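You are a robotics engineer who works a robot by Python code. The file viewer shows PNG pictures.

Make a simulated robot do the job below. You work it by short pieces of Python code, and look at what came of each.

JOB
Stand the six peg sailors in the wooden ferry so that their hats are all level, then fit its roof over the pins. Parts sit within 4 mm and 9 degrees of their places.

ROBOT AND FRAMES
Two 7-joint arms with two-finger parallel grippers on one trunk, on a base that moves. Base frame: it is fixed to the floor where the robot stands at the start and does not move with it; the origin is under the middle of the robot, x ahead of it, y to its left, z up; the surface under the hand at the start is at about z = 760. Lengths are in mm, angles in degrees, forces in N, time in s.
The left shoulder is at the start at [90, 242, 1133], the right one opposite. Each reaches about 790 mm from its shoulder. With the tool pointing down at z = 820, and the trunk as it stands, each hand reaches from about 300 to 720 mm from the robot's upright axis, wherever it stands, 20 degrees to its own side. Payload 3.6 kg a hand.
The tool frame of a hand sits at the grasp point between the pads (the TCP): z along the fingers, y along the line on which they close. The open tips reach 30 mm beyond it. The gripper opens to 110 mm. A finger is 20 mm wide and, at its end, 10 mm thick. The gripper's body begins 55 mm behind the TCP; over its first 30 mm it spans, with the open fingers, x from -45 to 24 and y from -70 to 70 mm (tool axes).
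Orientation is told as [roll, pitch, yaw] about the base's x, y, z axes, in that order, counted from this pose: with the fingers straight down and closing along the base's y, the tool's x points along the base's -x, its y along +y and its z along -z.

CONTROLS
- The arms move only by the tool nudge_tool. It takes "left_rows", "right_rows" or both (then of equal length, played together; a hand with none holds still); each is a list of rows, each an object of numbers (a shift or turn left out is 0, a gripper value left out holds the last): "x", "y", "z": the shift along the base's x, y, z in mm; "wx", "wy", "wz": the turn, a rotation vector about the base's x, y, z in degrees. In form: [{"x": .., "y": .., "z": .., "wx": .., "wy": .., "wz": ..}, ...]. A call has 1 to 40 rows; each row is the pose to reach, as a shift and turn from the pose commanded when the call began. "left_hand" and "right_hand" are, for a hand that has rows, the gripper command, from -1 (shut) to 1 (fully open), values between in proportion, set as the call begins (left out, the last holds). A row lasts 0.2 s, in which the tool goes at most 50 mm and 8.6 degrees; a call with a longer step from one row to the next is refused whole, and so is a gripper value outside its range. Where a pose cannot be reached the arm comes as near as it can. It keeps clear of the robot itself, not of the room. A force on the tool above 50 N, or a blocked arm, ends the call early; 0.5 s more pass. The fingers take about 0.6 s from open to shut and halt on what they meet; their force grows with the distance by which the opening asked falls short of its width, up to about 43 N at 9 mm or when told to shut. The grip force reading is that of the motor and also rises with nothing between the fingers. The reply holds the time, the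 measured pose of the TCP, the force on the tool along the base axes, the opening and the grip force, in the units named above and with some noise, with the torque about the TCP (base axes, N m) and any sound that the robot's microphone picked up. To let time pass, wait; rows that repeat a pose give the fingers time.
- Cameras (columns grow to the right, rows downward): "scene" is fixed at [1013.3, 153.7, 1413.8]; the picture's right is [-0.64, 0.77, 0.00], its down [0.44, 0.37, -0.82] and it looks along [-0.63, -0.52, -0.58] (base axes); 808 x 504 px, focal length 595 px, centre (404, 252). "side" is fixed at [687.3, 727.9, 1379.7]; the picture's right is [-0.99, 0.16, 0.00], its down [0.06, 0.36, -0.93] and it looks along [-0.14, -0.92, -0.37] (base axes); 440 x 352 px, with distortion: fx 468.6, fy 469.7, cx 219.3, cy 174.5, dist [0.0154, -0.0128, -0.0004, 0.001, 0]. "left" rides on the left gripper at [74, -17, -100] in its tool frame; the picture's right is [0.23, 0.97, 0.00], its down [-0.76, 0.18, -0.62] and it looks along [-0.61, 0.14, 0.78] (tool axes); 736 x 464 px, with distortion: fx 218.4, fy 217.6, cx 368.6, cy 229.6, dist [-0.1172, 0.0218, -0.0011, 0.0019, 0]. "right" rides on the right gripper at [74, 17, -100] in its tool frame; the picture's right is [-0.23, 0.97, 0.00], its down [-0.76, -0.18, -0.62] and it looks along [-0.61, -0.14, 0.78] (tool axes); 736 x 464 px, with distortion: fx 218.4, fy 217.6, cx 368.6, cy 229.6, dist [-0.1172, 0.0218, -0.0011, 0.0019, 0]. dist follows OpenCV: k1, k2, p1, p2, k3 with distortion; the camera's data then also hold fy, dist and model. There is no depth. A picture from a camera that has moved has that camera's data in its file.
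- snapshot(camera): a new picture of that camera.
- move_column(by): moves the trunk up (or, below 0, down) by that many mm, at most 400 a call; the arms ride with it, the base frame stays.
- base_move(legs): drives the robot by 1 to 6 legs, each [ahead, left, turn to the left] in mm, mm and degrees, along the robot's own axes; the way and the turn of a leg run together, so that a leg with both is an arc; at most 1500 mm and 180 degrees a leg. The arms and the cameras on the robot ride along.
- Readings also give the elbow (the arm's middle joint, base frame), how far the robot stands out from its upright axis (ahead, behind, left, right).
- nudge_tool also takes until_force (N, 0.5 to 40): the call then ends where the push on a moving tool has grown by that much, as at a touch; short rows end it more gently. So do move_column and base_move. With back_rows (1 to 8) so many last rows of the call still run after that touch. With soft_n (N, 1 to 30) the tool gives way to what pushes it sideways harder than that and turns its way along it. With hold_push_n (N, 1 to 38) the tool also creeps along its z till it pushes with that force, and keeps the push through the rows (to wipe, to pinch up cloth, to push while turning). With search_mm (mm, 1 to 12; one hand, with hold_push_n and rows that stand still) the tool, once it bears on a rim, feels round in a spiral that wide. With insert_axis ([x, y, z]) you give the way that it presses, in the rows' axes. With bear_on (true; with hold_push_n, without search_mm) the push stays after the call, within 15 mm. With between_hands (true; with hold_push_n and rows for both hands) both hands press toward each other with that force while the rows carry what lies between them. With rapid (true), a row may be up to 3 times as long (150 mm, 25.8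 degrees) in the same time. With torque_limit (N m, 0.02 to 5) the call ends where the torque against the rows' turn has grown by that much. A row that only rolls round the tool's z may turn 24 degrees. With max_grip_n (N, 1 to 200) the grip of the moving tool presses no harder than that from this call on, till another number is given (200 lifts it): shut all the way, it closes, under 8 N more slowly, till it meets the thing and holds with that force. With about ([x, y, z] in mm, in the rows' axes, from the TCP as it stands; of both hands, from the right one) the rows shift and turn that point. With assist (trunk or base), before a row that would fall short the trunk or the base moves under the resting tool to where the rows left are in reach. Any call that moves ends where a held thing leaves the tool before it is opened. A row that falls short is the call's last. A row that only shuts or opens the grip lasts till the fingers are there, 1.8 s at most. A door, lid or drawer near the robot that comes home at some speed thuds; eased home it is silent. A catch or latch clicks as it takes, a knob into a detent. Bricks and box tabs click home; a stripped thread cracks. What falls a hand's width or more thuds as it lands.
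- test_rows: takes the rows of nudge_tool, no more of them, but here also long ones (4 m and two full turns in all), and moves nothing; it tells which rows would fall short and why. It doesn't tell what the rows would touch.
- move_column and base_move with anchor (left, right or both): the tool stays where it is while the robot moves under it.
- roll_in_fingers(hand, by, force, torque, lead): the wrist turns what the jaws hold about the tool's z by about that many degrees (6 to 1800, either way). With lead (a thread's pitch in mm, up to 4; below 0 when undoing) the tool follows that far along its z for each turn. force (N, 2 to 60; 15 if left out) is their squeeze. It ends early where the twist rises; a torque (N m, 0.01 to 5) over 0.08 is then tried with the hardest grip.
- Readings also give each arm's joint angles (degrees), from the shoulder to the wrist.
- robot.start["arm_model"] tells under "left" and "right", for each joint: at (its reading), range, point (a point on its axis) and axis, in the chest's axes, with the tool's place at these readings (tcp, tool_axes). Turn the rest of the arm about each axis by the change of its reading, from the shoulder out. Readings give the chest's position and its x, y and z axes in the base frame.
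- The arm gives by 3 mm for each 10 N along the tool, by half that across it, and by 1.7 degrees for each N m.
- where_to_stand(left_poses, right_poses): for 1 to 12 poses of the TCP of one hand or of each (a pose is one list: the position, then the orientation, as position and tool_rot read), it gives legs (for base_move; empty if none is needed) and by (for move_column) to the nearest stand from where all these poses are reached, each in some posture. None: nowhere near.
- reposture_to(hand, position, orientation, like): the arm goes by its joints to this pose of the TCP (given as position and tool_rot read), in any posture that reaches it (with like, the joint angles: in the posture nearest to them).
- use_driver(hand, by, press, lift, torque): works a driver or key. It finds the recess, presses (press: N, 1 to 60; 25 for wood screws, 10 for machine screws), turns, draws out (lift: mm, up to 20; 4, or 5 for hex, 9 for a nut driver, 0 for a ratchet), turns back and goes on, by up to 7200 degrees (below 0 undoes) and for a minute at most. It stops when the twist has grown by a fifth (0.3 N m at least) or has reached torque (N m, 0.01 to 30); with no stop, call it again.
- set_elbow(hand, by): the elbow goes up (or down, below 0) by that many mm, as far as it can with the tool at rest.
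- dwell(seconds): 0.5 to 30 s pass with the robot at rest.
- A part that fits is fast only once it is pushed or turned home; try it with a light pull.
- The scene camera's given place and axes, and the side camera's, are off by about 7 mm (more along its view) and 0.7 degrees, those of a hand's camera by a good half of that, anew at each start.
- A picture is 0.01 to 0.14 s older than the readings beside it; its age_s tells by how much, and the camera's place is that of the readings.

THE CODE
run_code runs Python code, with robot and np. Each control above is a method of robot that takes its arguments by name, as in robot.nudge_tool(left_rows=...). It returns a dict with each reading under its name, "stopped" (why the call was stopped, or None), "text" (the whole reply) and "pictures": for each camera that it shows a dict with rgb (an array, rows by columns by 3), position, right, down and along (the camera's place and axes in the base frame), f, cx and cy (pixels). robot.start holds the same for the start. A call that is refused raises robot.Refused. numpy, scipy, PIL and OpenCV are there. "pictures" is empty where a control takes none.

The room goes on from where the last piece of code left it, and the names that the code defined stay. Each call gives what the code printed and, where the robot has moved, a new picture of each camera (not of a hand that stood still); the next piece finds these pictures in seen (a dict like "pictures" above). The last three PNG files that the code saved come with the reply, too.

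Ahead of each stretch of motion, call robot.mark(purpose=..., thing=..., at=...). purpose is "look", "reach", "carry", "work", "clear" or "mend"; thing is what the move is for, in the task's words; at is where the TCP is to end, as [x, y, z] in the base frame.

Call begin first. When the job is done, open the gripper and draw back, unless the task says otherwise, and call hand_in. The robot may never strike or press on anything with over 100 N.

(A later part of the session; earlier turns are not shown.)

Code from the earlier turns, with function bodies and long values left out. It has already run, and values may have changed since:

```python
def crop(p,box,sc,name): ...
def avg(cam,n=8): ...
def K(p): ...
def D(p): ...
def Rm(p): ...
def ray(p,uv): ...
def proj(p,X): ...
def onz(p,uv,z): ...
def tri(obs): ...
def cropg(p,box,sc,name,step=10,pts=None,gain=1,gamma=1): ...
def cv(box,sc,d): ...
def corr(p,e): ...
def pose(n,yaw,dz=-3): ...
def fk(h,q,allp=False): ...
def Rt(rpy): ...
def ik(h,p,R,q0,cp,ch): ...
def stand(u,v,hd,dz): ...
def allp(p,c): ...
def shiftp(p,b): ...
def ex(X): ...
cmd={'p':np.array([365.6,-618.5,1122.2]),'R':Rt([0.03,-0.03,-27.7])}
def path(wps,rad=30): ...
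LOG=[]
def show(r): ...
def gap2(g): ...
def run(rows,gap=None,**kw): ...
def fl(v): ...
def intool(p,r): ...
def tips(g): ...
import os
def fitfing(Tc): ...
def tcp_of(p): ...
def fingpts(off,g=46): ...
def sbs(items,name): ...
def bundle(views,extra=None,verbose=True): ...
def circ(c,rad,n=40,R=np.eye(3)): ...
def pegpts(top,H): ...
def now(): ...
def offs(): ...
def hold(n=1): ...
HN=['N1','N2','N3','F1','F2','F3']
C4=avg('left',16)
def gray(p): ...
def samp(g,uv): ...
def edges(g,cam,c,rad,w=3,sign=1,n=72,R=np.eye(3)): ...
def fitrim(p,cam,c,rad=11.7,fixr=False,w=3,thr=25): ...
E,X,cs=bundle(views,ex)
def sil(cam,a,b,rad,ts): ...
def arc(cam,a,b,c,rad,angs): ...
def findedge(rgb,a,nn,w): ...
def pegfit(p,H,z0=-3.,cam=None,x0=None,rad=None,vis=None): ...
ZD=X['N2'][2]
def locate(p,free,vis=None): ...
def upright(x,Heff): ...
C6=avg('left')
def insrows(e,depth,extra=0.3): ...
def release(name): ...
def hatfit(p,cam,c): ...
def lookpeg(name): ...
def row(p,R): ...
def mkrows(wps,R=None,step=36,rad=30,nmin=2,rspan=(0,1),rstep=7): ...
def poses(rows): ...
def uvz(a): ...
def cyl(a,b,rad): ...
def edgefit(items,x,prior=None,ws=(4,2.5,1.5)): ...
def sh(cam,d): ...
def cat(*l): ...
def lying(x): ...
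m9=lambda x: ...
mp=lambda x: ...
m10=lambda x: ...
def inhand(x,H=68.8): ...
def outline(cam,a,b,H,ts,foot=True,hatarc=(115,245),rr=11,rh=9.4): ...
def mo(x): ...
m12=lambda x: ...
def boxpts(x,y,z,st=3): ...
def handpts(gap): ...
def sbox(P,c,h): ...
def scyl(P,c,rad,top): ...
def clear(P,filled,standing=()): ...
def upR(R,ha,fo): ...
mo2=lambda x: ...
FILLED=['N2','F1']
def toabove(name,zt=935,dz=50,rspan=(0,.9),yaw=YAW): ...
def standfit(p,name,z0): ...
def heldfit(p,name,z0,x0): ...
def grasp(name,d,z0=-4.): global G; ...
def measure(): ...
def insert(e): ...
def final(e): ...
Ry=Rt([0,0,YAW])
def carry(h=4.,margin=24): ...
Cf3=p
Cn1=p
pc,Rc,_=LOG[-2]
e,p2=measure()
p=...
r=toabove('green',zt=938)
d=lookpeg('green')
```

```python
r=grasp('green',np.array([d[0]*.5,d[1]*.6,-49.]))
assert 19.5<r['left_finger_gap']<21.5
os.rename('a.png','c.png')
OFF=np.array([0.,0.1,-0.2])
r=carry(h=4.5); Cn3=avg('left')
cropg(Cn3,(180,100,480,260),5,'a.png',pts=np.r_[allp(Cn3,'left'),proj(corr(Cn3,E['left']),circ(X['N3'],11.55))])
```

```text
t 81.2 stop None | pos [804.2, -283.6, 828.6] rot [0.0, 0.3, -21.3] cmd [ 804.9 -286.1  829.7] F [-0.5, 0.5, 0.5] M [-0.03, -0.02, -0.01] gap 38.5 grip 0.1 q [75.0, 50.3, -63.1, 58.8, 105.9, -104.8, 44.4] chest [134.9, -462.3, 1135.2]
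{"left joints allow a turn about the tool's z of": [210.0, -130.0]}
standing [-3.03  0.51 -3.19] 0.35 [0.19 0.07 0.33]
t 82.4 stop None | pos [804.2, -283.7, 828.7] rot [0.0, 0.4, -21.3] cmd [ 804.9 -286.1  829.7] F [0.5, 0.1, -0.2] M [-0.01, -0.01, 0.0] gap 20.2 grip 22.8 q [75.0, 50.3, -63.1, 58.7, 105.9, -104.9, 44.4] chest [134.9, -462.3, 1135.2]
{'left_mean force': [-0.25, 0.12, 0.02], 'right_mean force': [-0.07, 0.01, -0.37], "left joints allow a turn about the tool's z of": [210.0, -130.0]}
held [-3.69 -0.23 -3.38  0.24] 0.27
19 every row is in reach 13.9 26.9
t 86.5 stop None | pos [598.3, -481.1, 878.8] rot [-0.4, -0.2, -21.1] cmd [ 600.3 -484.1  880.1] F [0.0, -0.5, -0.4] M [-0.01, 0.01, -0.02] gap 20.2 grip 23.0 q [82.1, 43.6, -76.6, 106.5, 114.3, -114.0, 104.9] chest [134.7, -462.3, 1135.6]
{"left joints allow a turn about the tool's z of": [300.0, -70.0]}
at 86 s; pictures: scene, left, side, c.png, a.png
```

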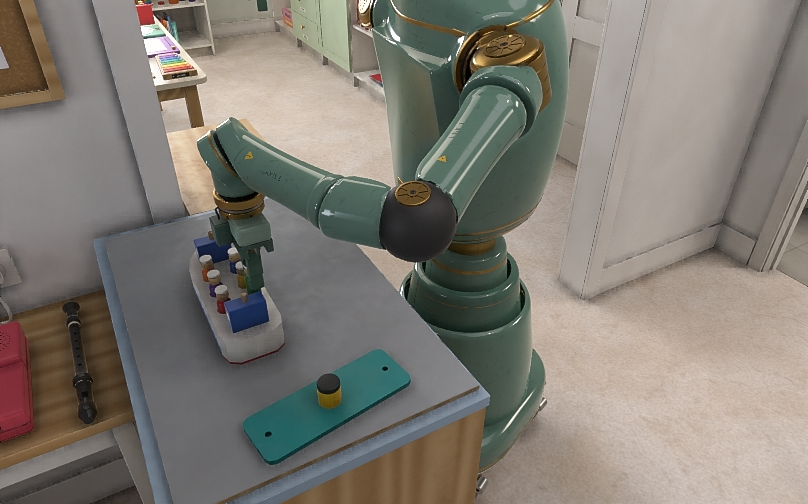

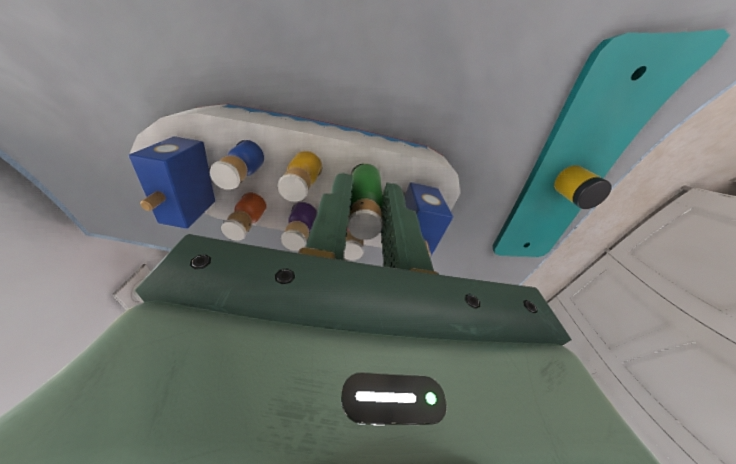

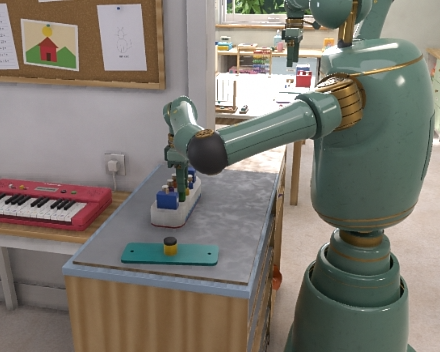

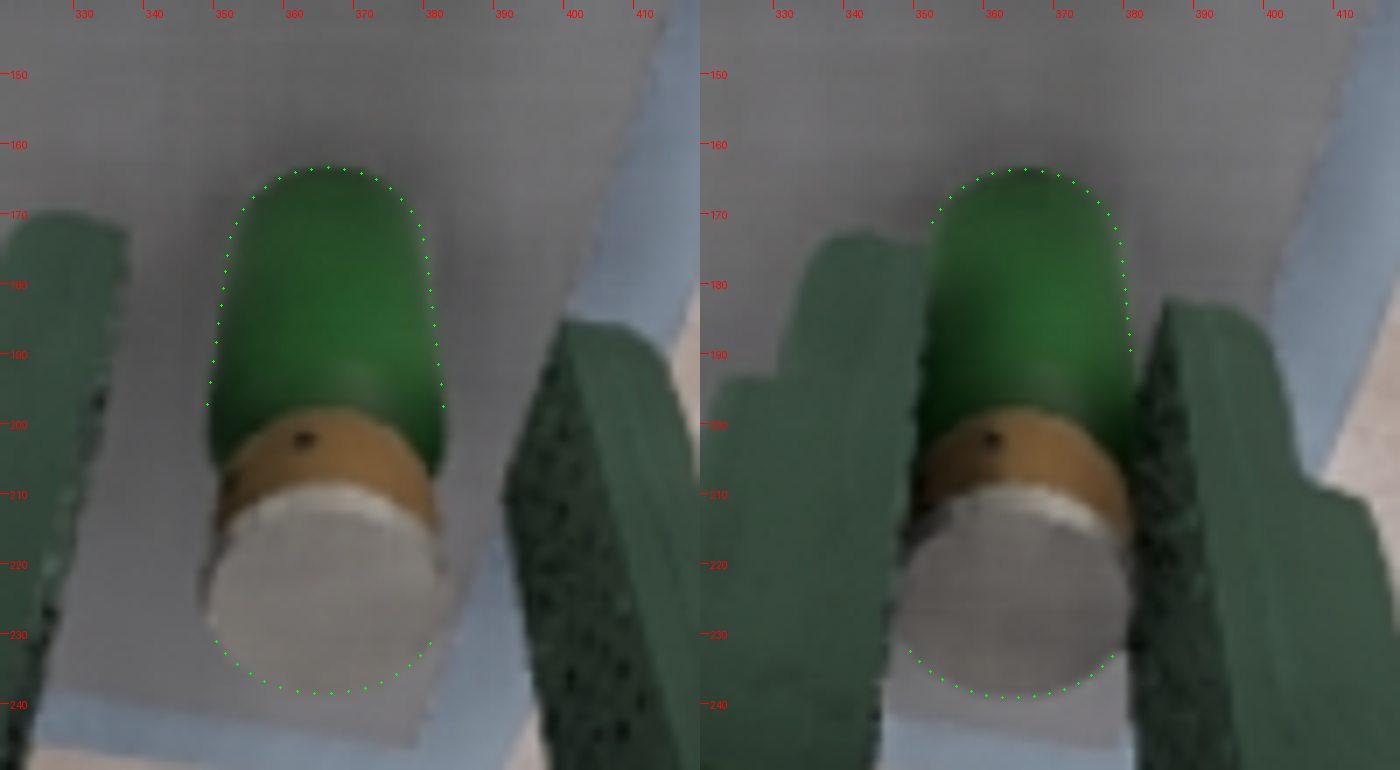

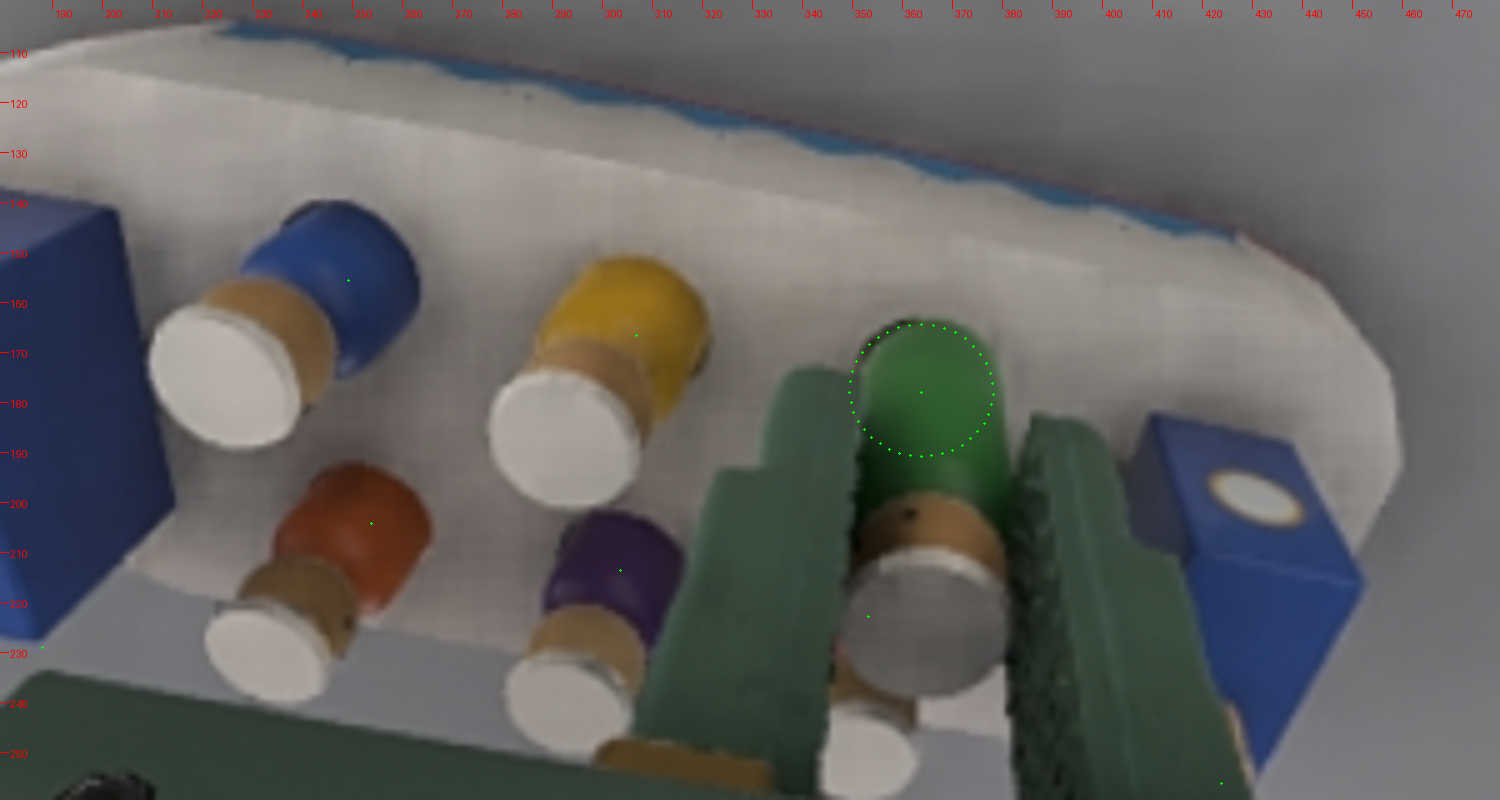

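```python
FC=np.mean([X[n] for n in HN],0); FV=(X['N3']+X['F3']-X['N1']-X['F1']); FV[2]=0; FV/=np.linalg.norm(FV); FU=np.cross(FV,[0,0,1]); FR=np.c_[FU,FV,[0,0,1]]
print(FC,np.degrees(np.arctan2(FU[1],FU[0])))
def blockedges(campos,bp,nn=9):
    Pn=[];T=[];O_=[]; c=FR.T@(campos-FC)
    for s in(-1,1):
        lo=np.array([-bp[0],min(s*bp[1],s*bp[2]),0]);hi=np.array([bp[0],max(s*bp[1],s*bp[2]),bp[3]]); B_=[lo,hi]
        vis=lambda i,k:(c[i]>hi[i]) if k else (c[i]<lo[i])
        for a in range(3):
            i,j=[k for k in range(3) if k!=a]
            for ki in(0,1):
                for kj in(0,1):
                    for t in np.linspace(.15,.85,nn):
                        q=np.zeros(3);q[a]=lo[a]+t*(hi[a]-lo[a]);q[i]=B_[ki][i];q[j]=B_[kj][j]
                        Pn.append(FC+FR@q);T.append(FR[:,a]);O_.append(vis(i,ki)!=vis(j,kj))
    return np.array(Pn),np.array(T),np.array(O_)
def pn(cam,Pn,T):
    uv=proj(cam,Pn); t=proj(cam,Pn+.1*T)-uv; nn=np.c_[t[:,1],-t[:,0]]; return uv,nn/np.linalg.norm(nn,axis=1)[:,None]
def blockmask(p,cam,bp,k=3.):
    Pn,T,ok=blockedges(cam['position'],bp); uv,nn=pn(cam,Pn,T); rgb=np.asarray(p['rgb'],float)
    a,b=[np.stack([samp(rgb[...,j],uv+s*k*nn) for j in range(3)],1) for s in(1,-1)]
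    blue=lambda c:c[:,2]>c[:,0]*1.25+3; neut=lambda c:(c.max(1)-c.min(1)<.16*c.max(1))&(c.mean(1)>70)
    return ok&((blue(a)&neut(b))|(blue(b)&neut(a)))&(uv[:,0]>60)&(uv[:,0]<680)&(uv[:,1]>5)
def bmodel(cam,bp,msk): Pn,T,_=blockedges(cam['position'],bp); return pn(cam,Pn[msk],T[msk])
BP=np.array([27.5,82.5,107.5,41.7])
for p,fr in[(C4,HN),(C6,['N1','N3','F1']),(Cf3,['N1','N3'])]:
    cam,_,_=locate(p,fr); msk=blockmask(p,cam,BP)
    x,sd,er=edgefit([(p,lambda x:bmodel(sh(cam,[x[4],x[5],0]),x[:4],msk))],np.r_[BP,0,0],ws=(2.5,1.5)); print(msk.sum(),x.round(2),round(sd,2))
its=[]
for p,fr in[(C4,HN),(C6,['N1','N3','F1']),(Cf3,['N1','N3'])]:
    cam,_,_=locate(p,fr); its.append((p,lambda x,cam=cam,msk=blockmask(p,cam,BP):bmodel(cam,x,msk)))
BP,sd,er=edgefit(its,BP,ws=(2.5,1.5)); print(BP,sd)
def locate2(p,d0=(0,-1,0)):
    cam=corr(p,E['left']); d=np.array(d0,float)
    for k,ws in((4,(4,2)),(2.5,(1.5,))):
        msk=blockmask(p,sh(cam,d),BP,k); m=lambda x:bmodel(sh(cam,x),BP,msk)
        d,sd,er=edgefit([(p,m)],d,prior=lambda x:x*[.05,.05,.3],ws=ws)
    t,R=tcp_of(p); print('edges',msk.sum(),'shift',d.round(2),round(sd,2),er.round(2)); return sh(cam,d),t+d,R,m(d)[0]
def measure2(p):
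    cam,t,R,uv=locate2(p); e=t+R@G['fo']-X['N3']; print('foot-hole',e.round(2),'off',(t-cmd['p']).round(2))
    cropg(p,(120,120,480,270),4,'a.png',pts=uv); cropg(p,(340,150,395,245),9,'b.png',pts=proj(cam,circ(X['N3'],11.55))); return e
e=measure2(Cn3)
```

```text
[ 608.66631085 -536.83897401  814.78452236] -21.0553977740645
holes used {'N1': (72, 0.2), 'N2': (72, 0.13), 'N3': (72, 0.15), 'F1': (39, 0.13), 'F2': (32, 0.18), 'F3': (72, 0.18)} shift [-0.14 -0.46 -0.17] res 0.4
86 [ 2.7580e+01  8.2660e+01  1.0777e+02  4.1420e+01  3.0000e-02 -2.1000e-01] 0.18
holes used {'N1': (72, 0.13), 'N3': (72, 0.14), 'F1': (55, 0.16)} shift [-0.17 -0.97 -0.08] res 1.1
97 [ 2.7530e+01  8.2690e+01  1.0769e+02  4.1450e+01  6.0000e-02 -1.2000e-01] 0.17
holes used {'N1': (72, 0.09), 'N3': (72, 0.1)} shift [ 0.98 -1.5   0.13] res 0.9
87 [ 27.33  82.88 108.19  40.88  -0.38   0.14] 0.48
holes used {'N1': (72, 0.2), 'N2': (72, 0.13), 'N3': (72, 0.15), 'F1': (39, 0.13), 'F2': (32, 0.18), 'F3': (72, 0.18)} shift [-0.14 -0.46 -0.17] res 0.4
holes used {'N1': (72, 0.13), 'N3': (72, 0.14), 'F1': (55, 0.16)} shift [-0.17 -0.97 -0.08] res 1.1
holes used {'N1': (72, 0.09), 'N3': (72, 0.1)} shift [ 0.98 -1.5   0.13] res 0.9
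[ 27.56810381  82.73418348 107.79196826  41.30660115] 0.31466967267831886
edges 75 shift [ 1.12 -0.67 -0.77] 0.23 [0.04 0.06 0.07]
foot-hole [-1.86  1.38  3.45] off [-1.7   1.69 -1.25]
at 86 s; pictures: a.png, b.png
```

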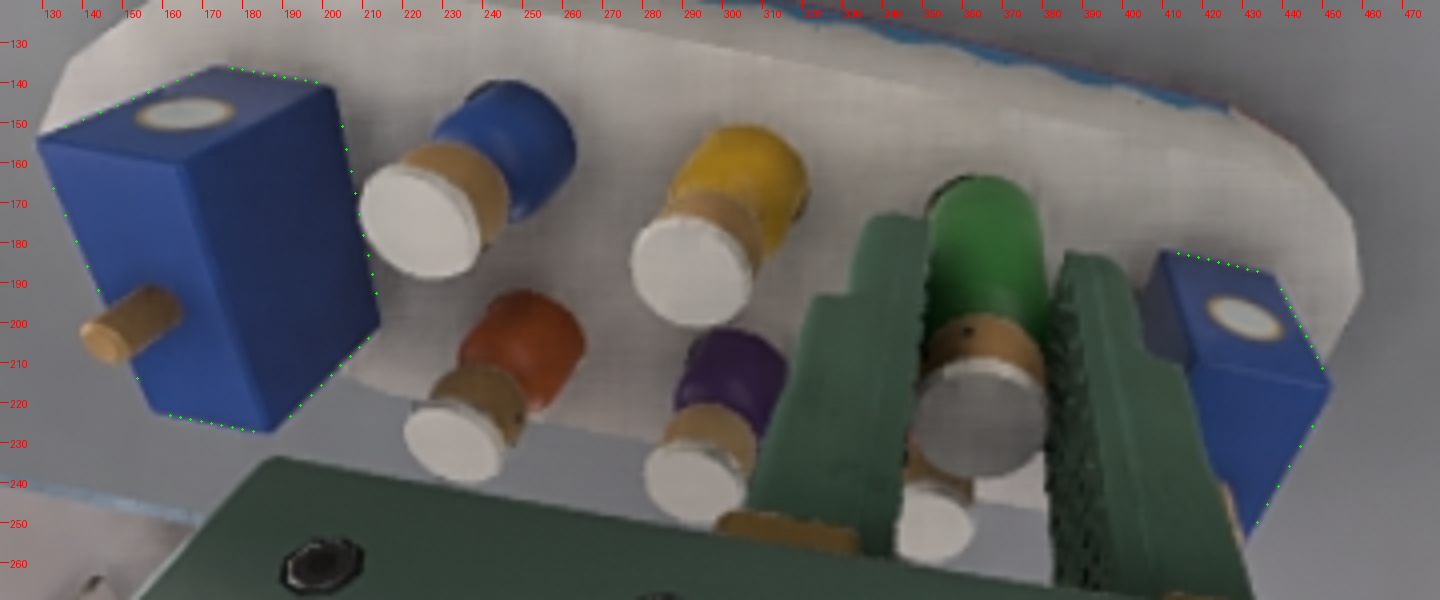

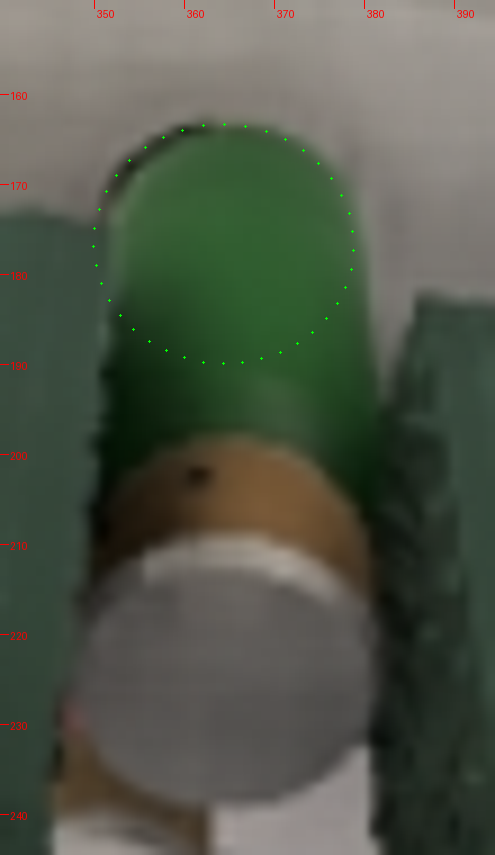

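```python
r=run([dict(x=-.75*e[0],y=-.75*e[1],z=-.8),dict(x=-.75*e[0],y=-.75*e[1],z=-1.6)])
p=avg('left'); e=measure2(p)
if np.linalg.norm(e[:2])<1.5:
    os.rename('b.png','c.png'); r=final(e*[.8,.8,1])
```

```text
t 87.0 stop None | pos [600.8, -482.3, 877.5] rot [-0.4, -0.2, -21.2] cmd [ 601.7 -485.1  878.5] F [0.2, -0.5, 0.5] M [0.01, 0.0, -0.06] gap 20.2 grip 23.4 q [82.0, 43.4, -76.6, 105.8, 114.1, -113.9, 104.4] chest [134.7, -462.3, 1135.6]
{"left joints allow a turn about the tool's z of": [300.0, -70.0]}
edges 75 shift [ 0.46 -1.51 -0.24] 0.2 [0.04 0.06 0.07]
foot-hole [0.44 0.5  2.56] off [-0.74  1.75 -0.53]
t 88.6 stop stopped in row 5 (left hand): the force on the tool changed by as much as was asked; the commanded pose now lies on the row's line, as far along as the tool got | pos [599.6, -484.8, 871.9] rot [-0.3, -0.1, -21.1] cmd [ 599.6 -484.8  871.9] F [-1.0, 2.0, 0.5] M [0.09, 0.0, -0.02] gap 20.3 grip 23.2 q [81.4, 42.8, -76.8, 105.2, 113.2, -113.4, 104.1] chest [134.5, -462.1, 1135.6]
{"left joints allow a turn about the tool's z of": [300.0, -70.0], 'stopped in row 5 (left hand)': "the force on the tool changed by as much as was asked; the commanded pose now lies on the row's line, as far along as the tool got"}
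depth by readings 2.710513812669774 3.488265159029197 of 24.5
at 89 s; pictures: scene, left, side, a.png, c.png, b.png
```

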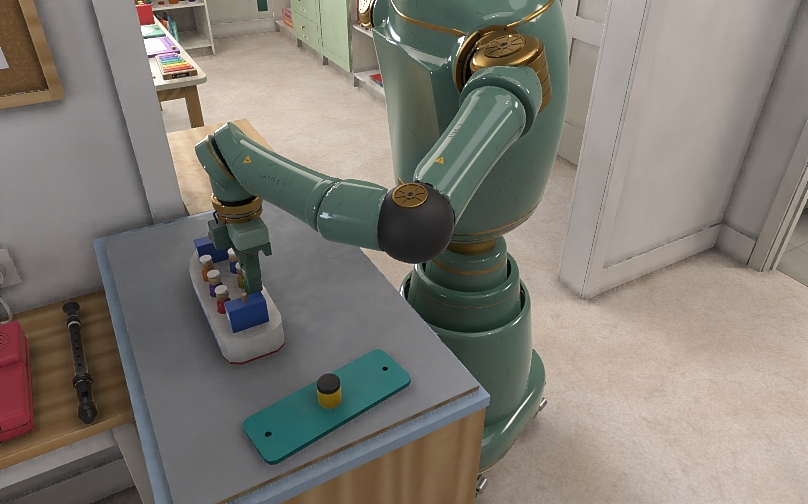

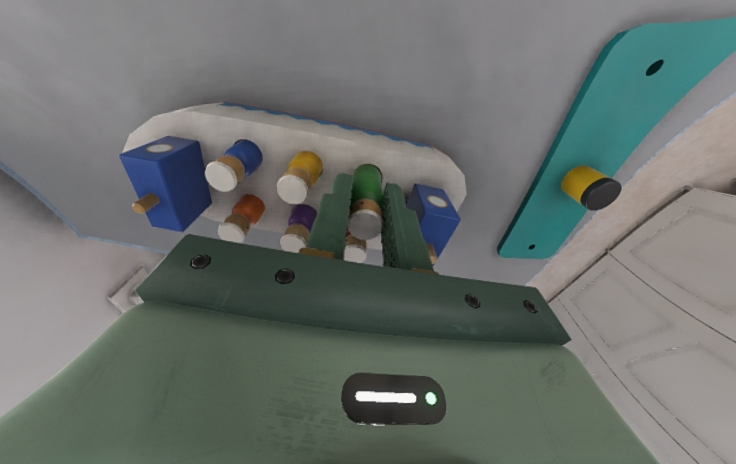

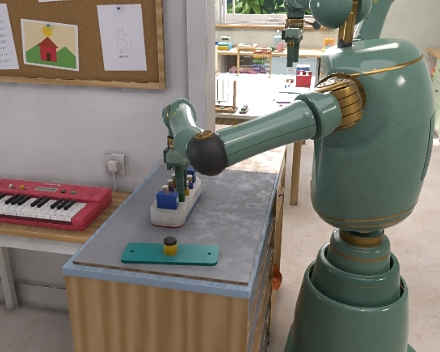

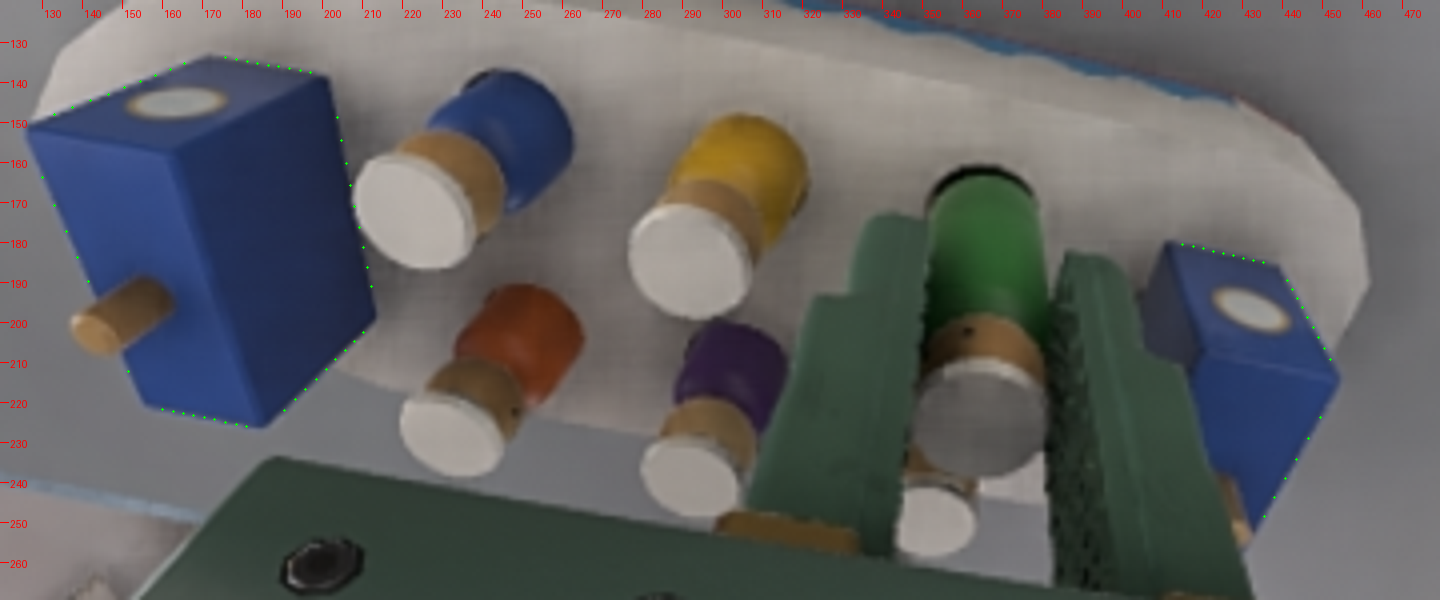

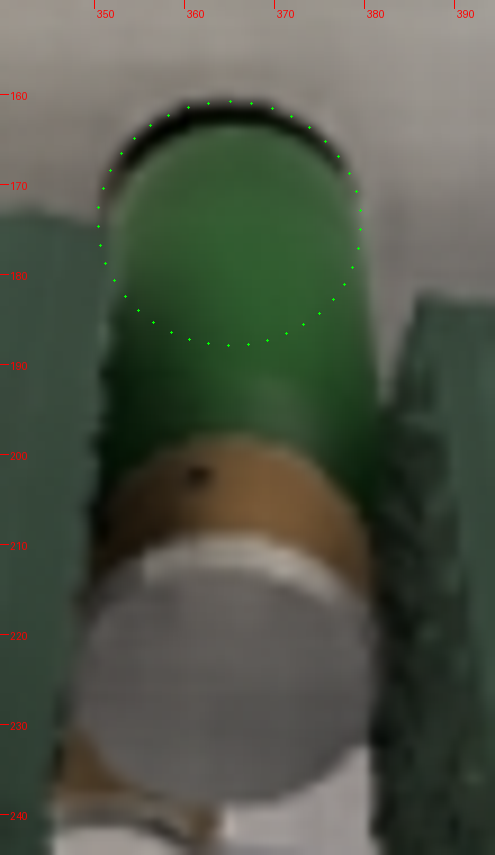

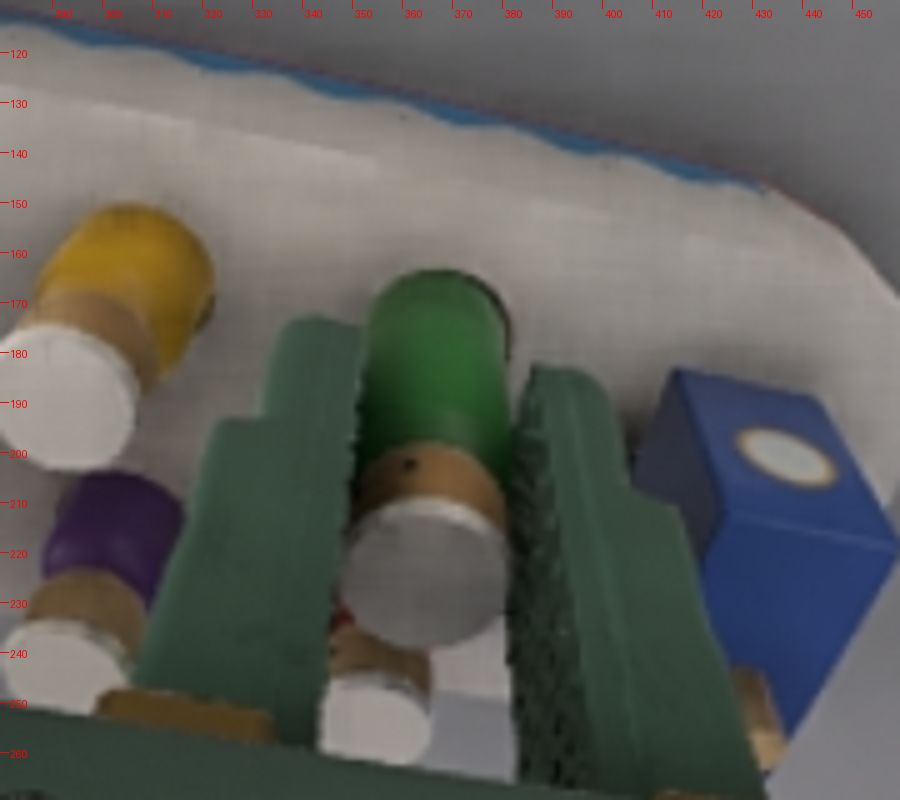

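```python
pc,Rc,_=LOG[-2]; cmd['p']=np.r_[pc[:2]-.8*e[:2],872.6]; cmd['R']=Rc
p=avg('left'); e=measure2(p)
assert e[2]<-1.5
L_=24.5+e[2]+.3
r=run([dict(x=-.3,y=1.2,z=float(-z)) for z in(1.5,4.5,9,13.5,L_-4.5,L_-1.8,L_)],until_force=7)
p=avg('left'); e=measure2(p)
```

```text
edges 74 shift [ 0.23 -2.11 -0.76] 0.25 [0.04 0.06 0.07]
foot-hole [ 0.33 -1.31 -3.47] off [-0.58  0.27 -0.68]
t 90.5 stop None | pos [600.0, -484.7, 851.2] rot [-0.4, -0.1, -21.1] cmd [ 601.  -484.3  851.3] F [-0.7, 0.0, 1.1] M [0.02, -0.04, -0.01] gap 20.3 grip 23.0 q [78.7, 42.6, -76.8, 104.4, 109.5, -111.0, 102.2] chest [134.7, -462.3, 1135.6]
{"left joints allow a turn about the tool's z of": [290.0, -70.0]}
edges 69 shift [ 1.18 -0.97  0.47] 0.15 [0.04 0.05 0.06]
foot-hole [  0.29  -0.65 -23.7 ] off [-0.29 -0.01  0.41]
at 90 s; pictures: scene, left, side, a.png, b.png
```

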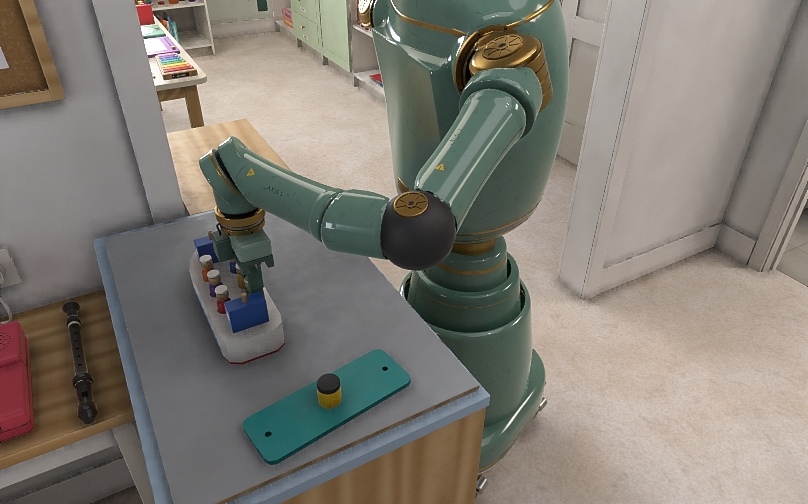

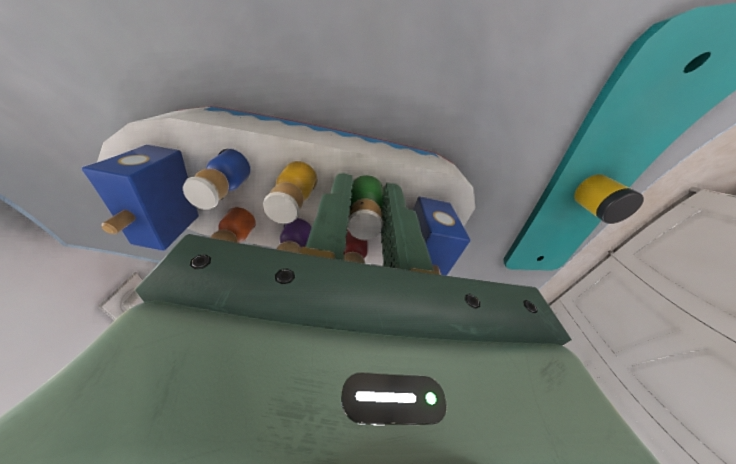

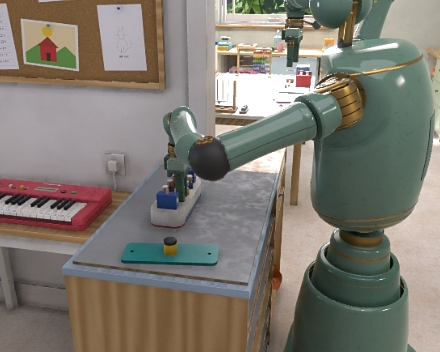

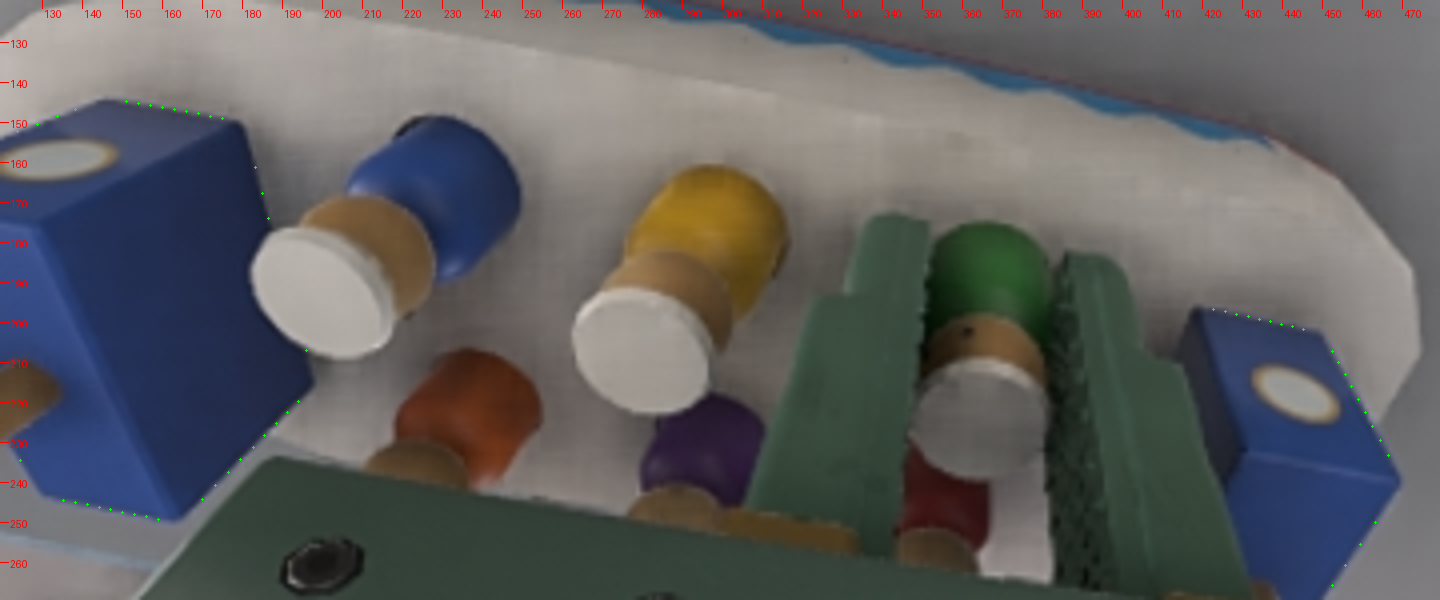

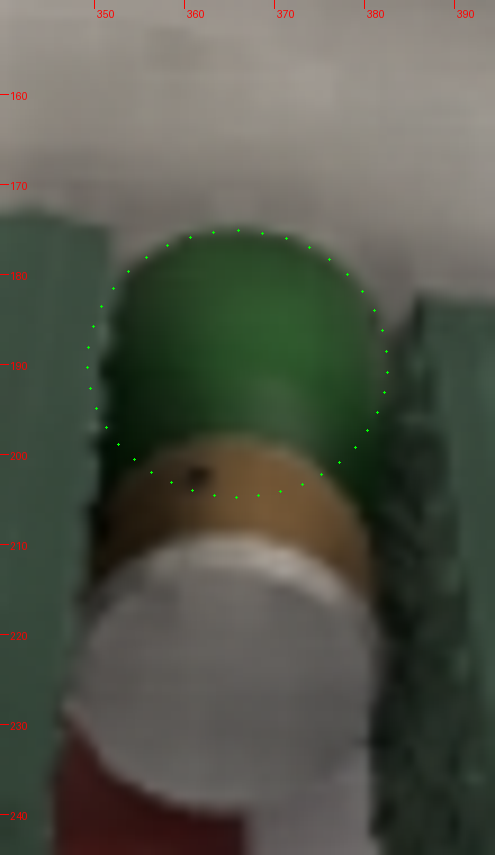

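```python
ra=X['rhF']-X['rhN']; yr=np.degrees(np.arctan2(ra[1],ra[0]))-90; print(yr,np.linalg.norm(ra),(X['rhF']+X['rhN'])/2-X['funnel'])
Rr_=Rt([0,0,yr])
t=robot.test_rows(left_rows=[row(cmd['p']+[0,0,85],Ry),row(X['funnel']+[0,0,120],Rr_),row(X['funnel']+[0,0,-2],Rr_),row(X['funnel']+[0,0,120],Rr_),row(FC+[0,0,120],Ry),row(FC+[0,0,80],Ry)])['text']; print(t); assert 'every row' in t
robot.mark(purpose='clear',thing='green peg sailor',at=fl(cmd['p']))
r=run(hold(1),gap=29); FILLED.append('N3'); Crel=avg('left')
p0=cmd['p'].copy(); T=X['funnel']+[0,0,50]-OFF
rows=mkrows([np.r_[p0[:2],938],np.r_[T[:2],930],T],Rr_,rad=[35,35],rspan=(.16,.92),rstep=8.3)
print([min(clear(p+handpts(29)@R.T,FILLED).items(),key=lambda t:t[1]) for p,R in poses(rows)])
assert min(min(clear(p+handpts(29)@R.T,FILLED).values()) for p,R in poses(rows))>1
robot.mark(purpose='reach',thing='ferry roof',at=fl(X['funnel']))
r=run(rows)
Cf=avg('left'); sc6=avg('scene',16); sd6=avg('side',16); rt6=avg('right',16)
cf=corr(Cf,E['left'])
cropg(Cf,(220,90,520,250),5,'a.png',pts=proj(cf,np.r_[circ(X['funnel'],15),circ(X['rhN'],4.75,16),circ(X['rhF'],4.75,16)]))
HP=np.concatenate([circ(np.r_[X[n][:2],854],9.4,20) for n in HN])
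sbs([(sc6,(185,225,275,330),9,proj(cs[0],HP)),(sd6,(150,160,205,215),14,proj(cs[1],HP))],'b.png')
```

```text
-102.17660994900127 190.0216557967624 [  0.80642432   0.25300508 -34.97371445]
every row is in reach
t 91.3 stop None | pos [599.9, -484.5, 851.2] rot [-0.4, -0.1, -21.1] cmd [ 601.  -484.3  851.3] F [0.3, -0.5, -0.1] M [0.0, 0.0, -0.01] gap 29.3 grip 0.0 q [78.7, 42.6, -76.8, 104.4, 109.6, -111.1, 102.2] chest [134.7, -462.3, 1135.6]
{'left_mean force': [-0.05, 0.07, 0.06], 'right_mean force': [0.36, 0.4, 0.0], "left joints allow a turn about the tool's z of": [290.0, -70.0]}
[('N3', 4.0), ('N3', 5.0), ('N3', 8.0), ('pinS', 27.8), ('pinS', 36.2), ('pinS', 38.8), ('pinS', 46.3), ('pinS', 51.1), ('pinS', 62.2), ('pinS', 81.5), ('pinS', 105.2), ('deck', 122.5), ('deck', 127.4), ('deck', 121.9), ('deck', 117.3), ('deck', 115.3), ('deck', 114.7)]
t 95.0 stop None | pos [647.6, -270.8, 864.2] rot [-0.1, 0.0, -102.1] cmd [ 647.3 -273.4  861.9] F [0.1, -1.0, 0.5] M [0.01, 0.01, 0.01] gap 29.3 grip 0.0 q [59.2, 74.8, -55.4, 110.2, 111.9, -105.9, -8.6] chest [135.2, -461.8, 1136.2]
{"left joints allow a turn about the tool's z of": [170.0, -180.0]}
at 95 s; pictures: scene, left, side, a.png, b.png
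```

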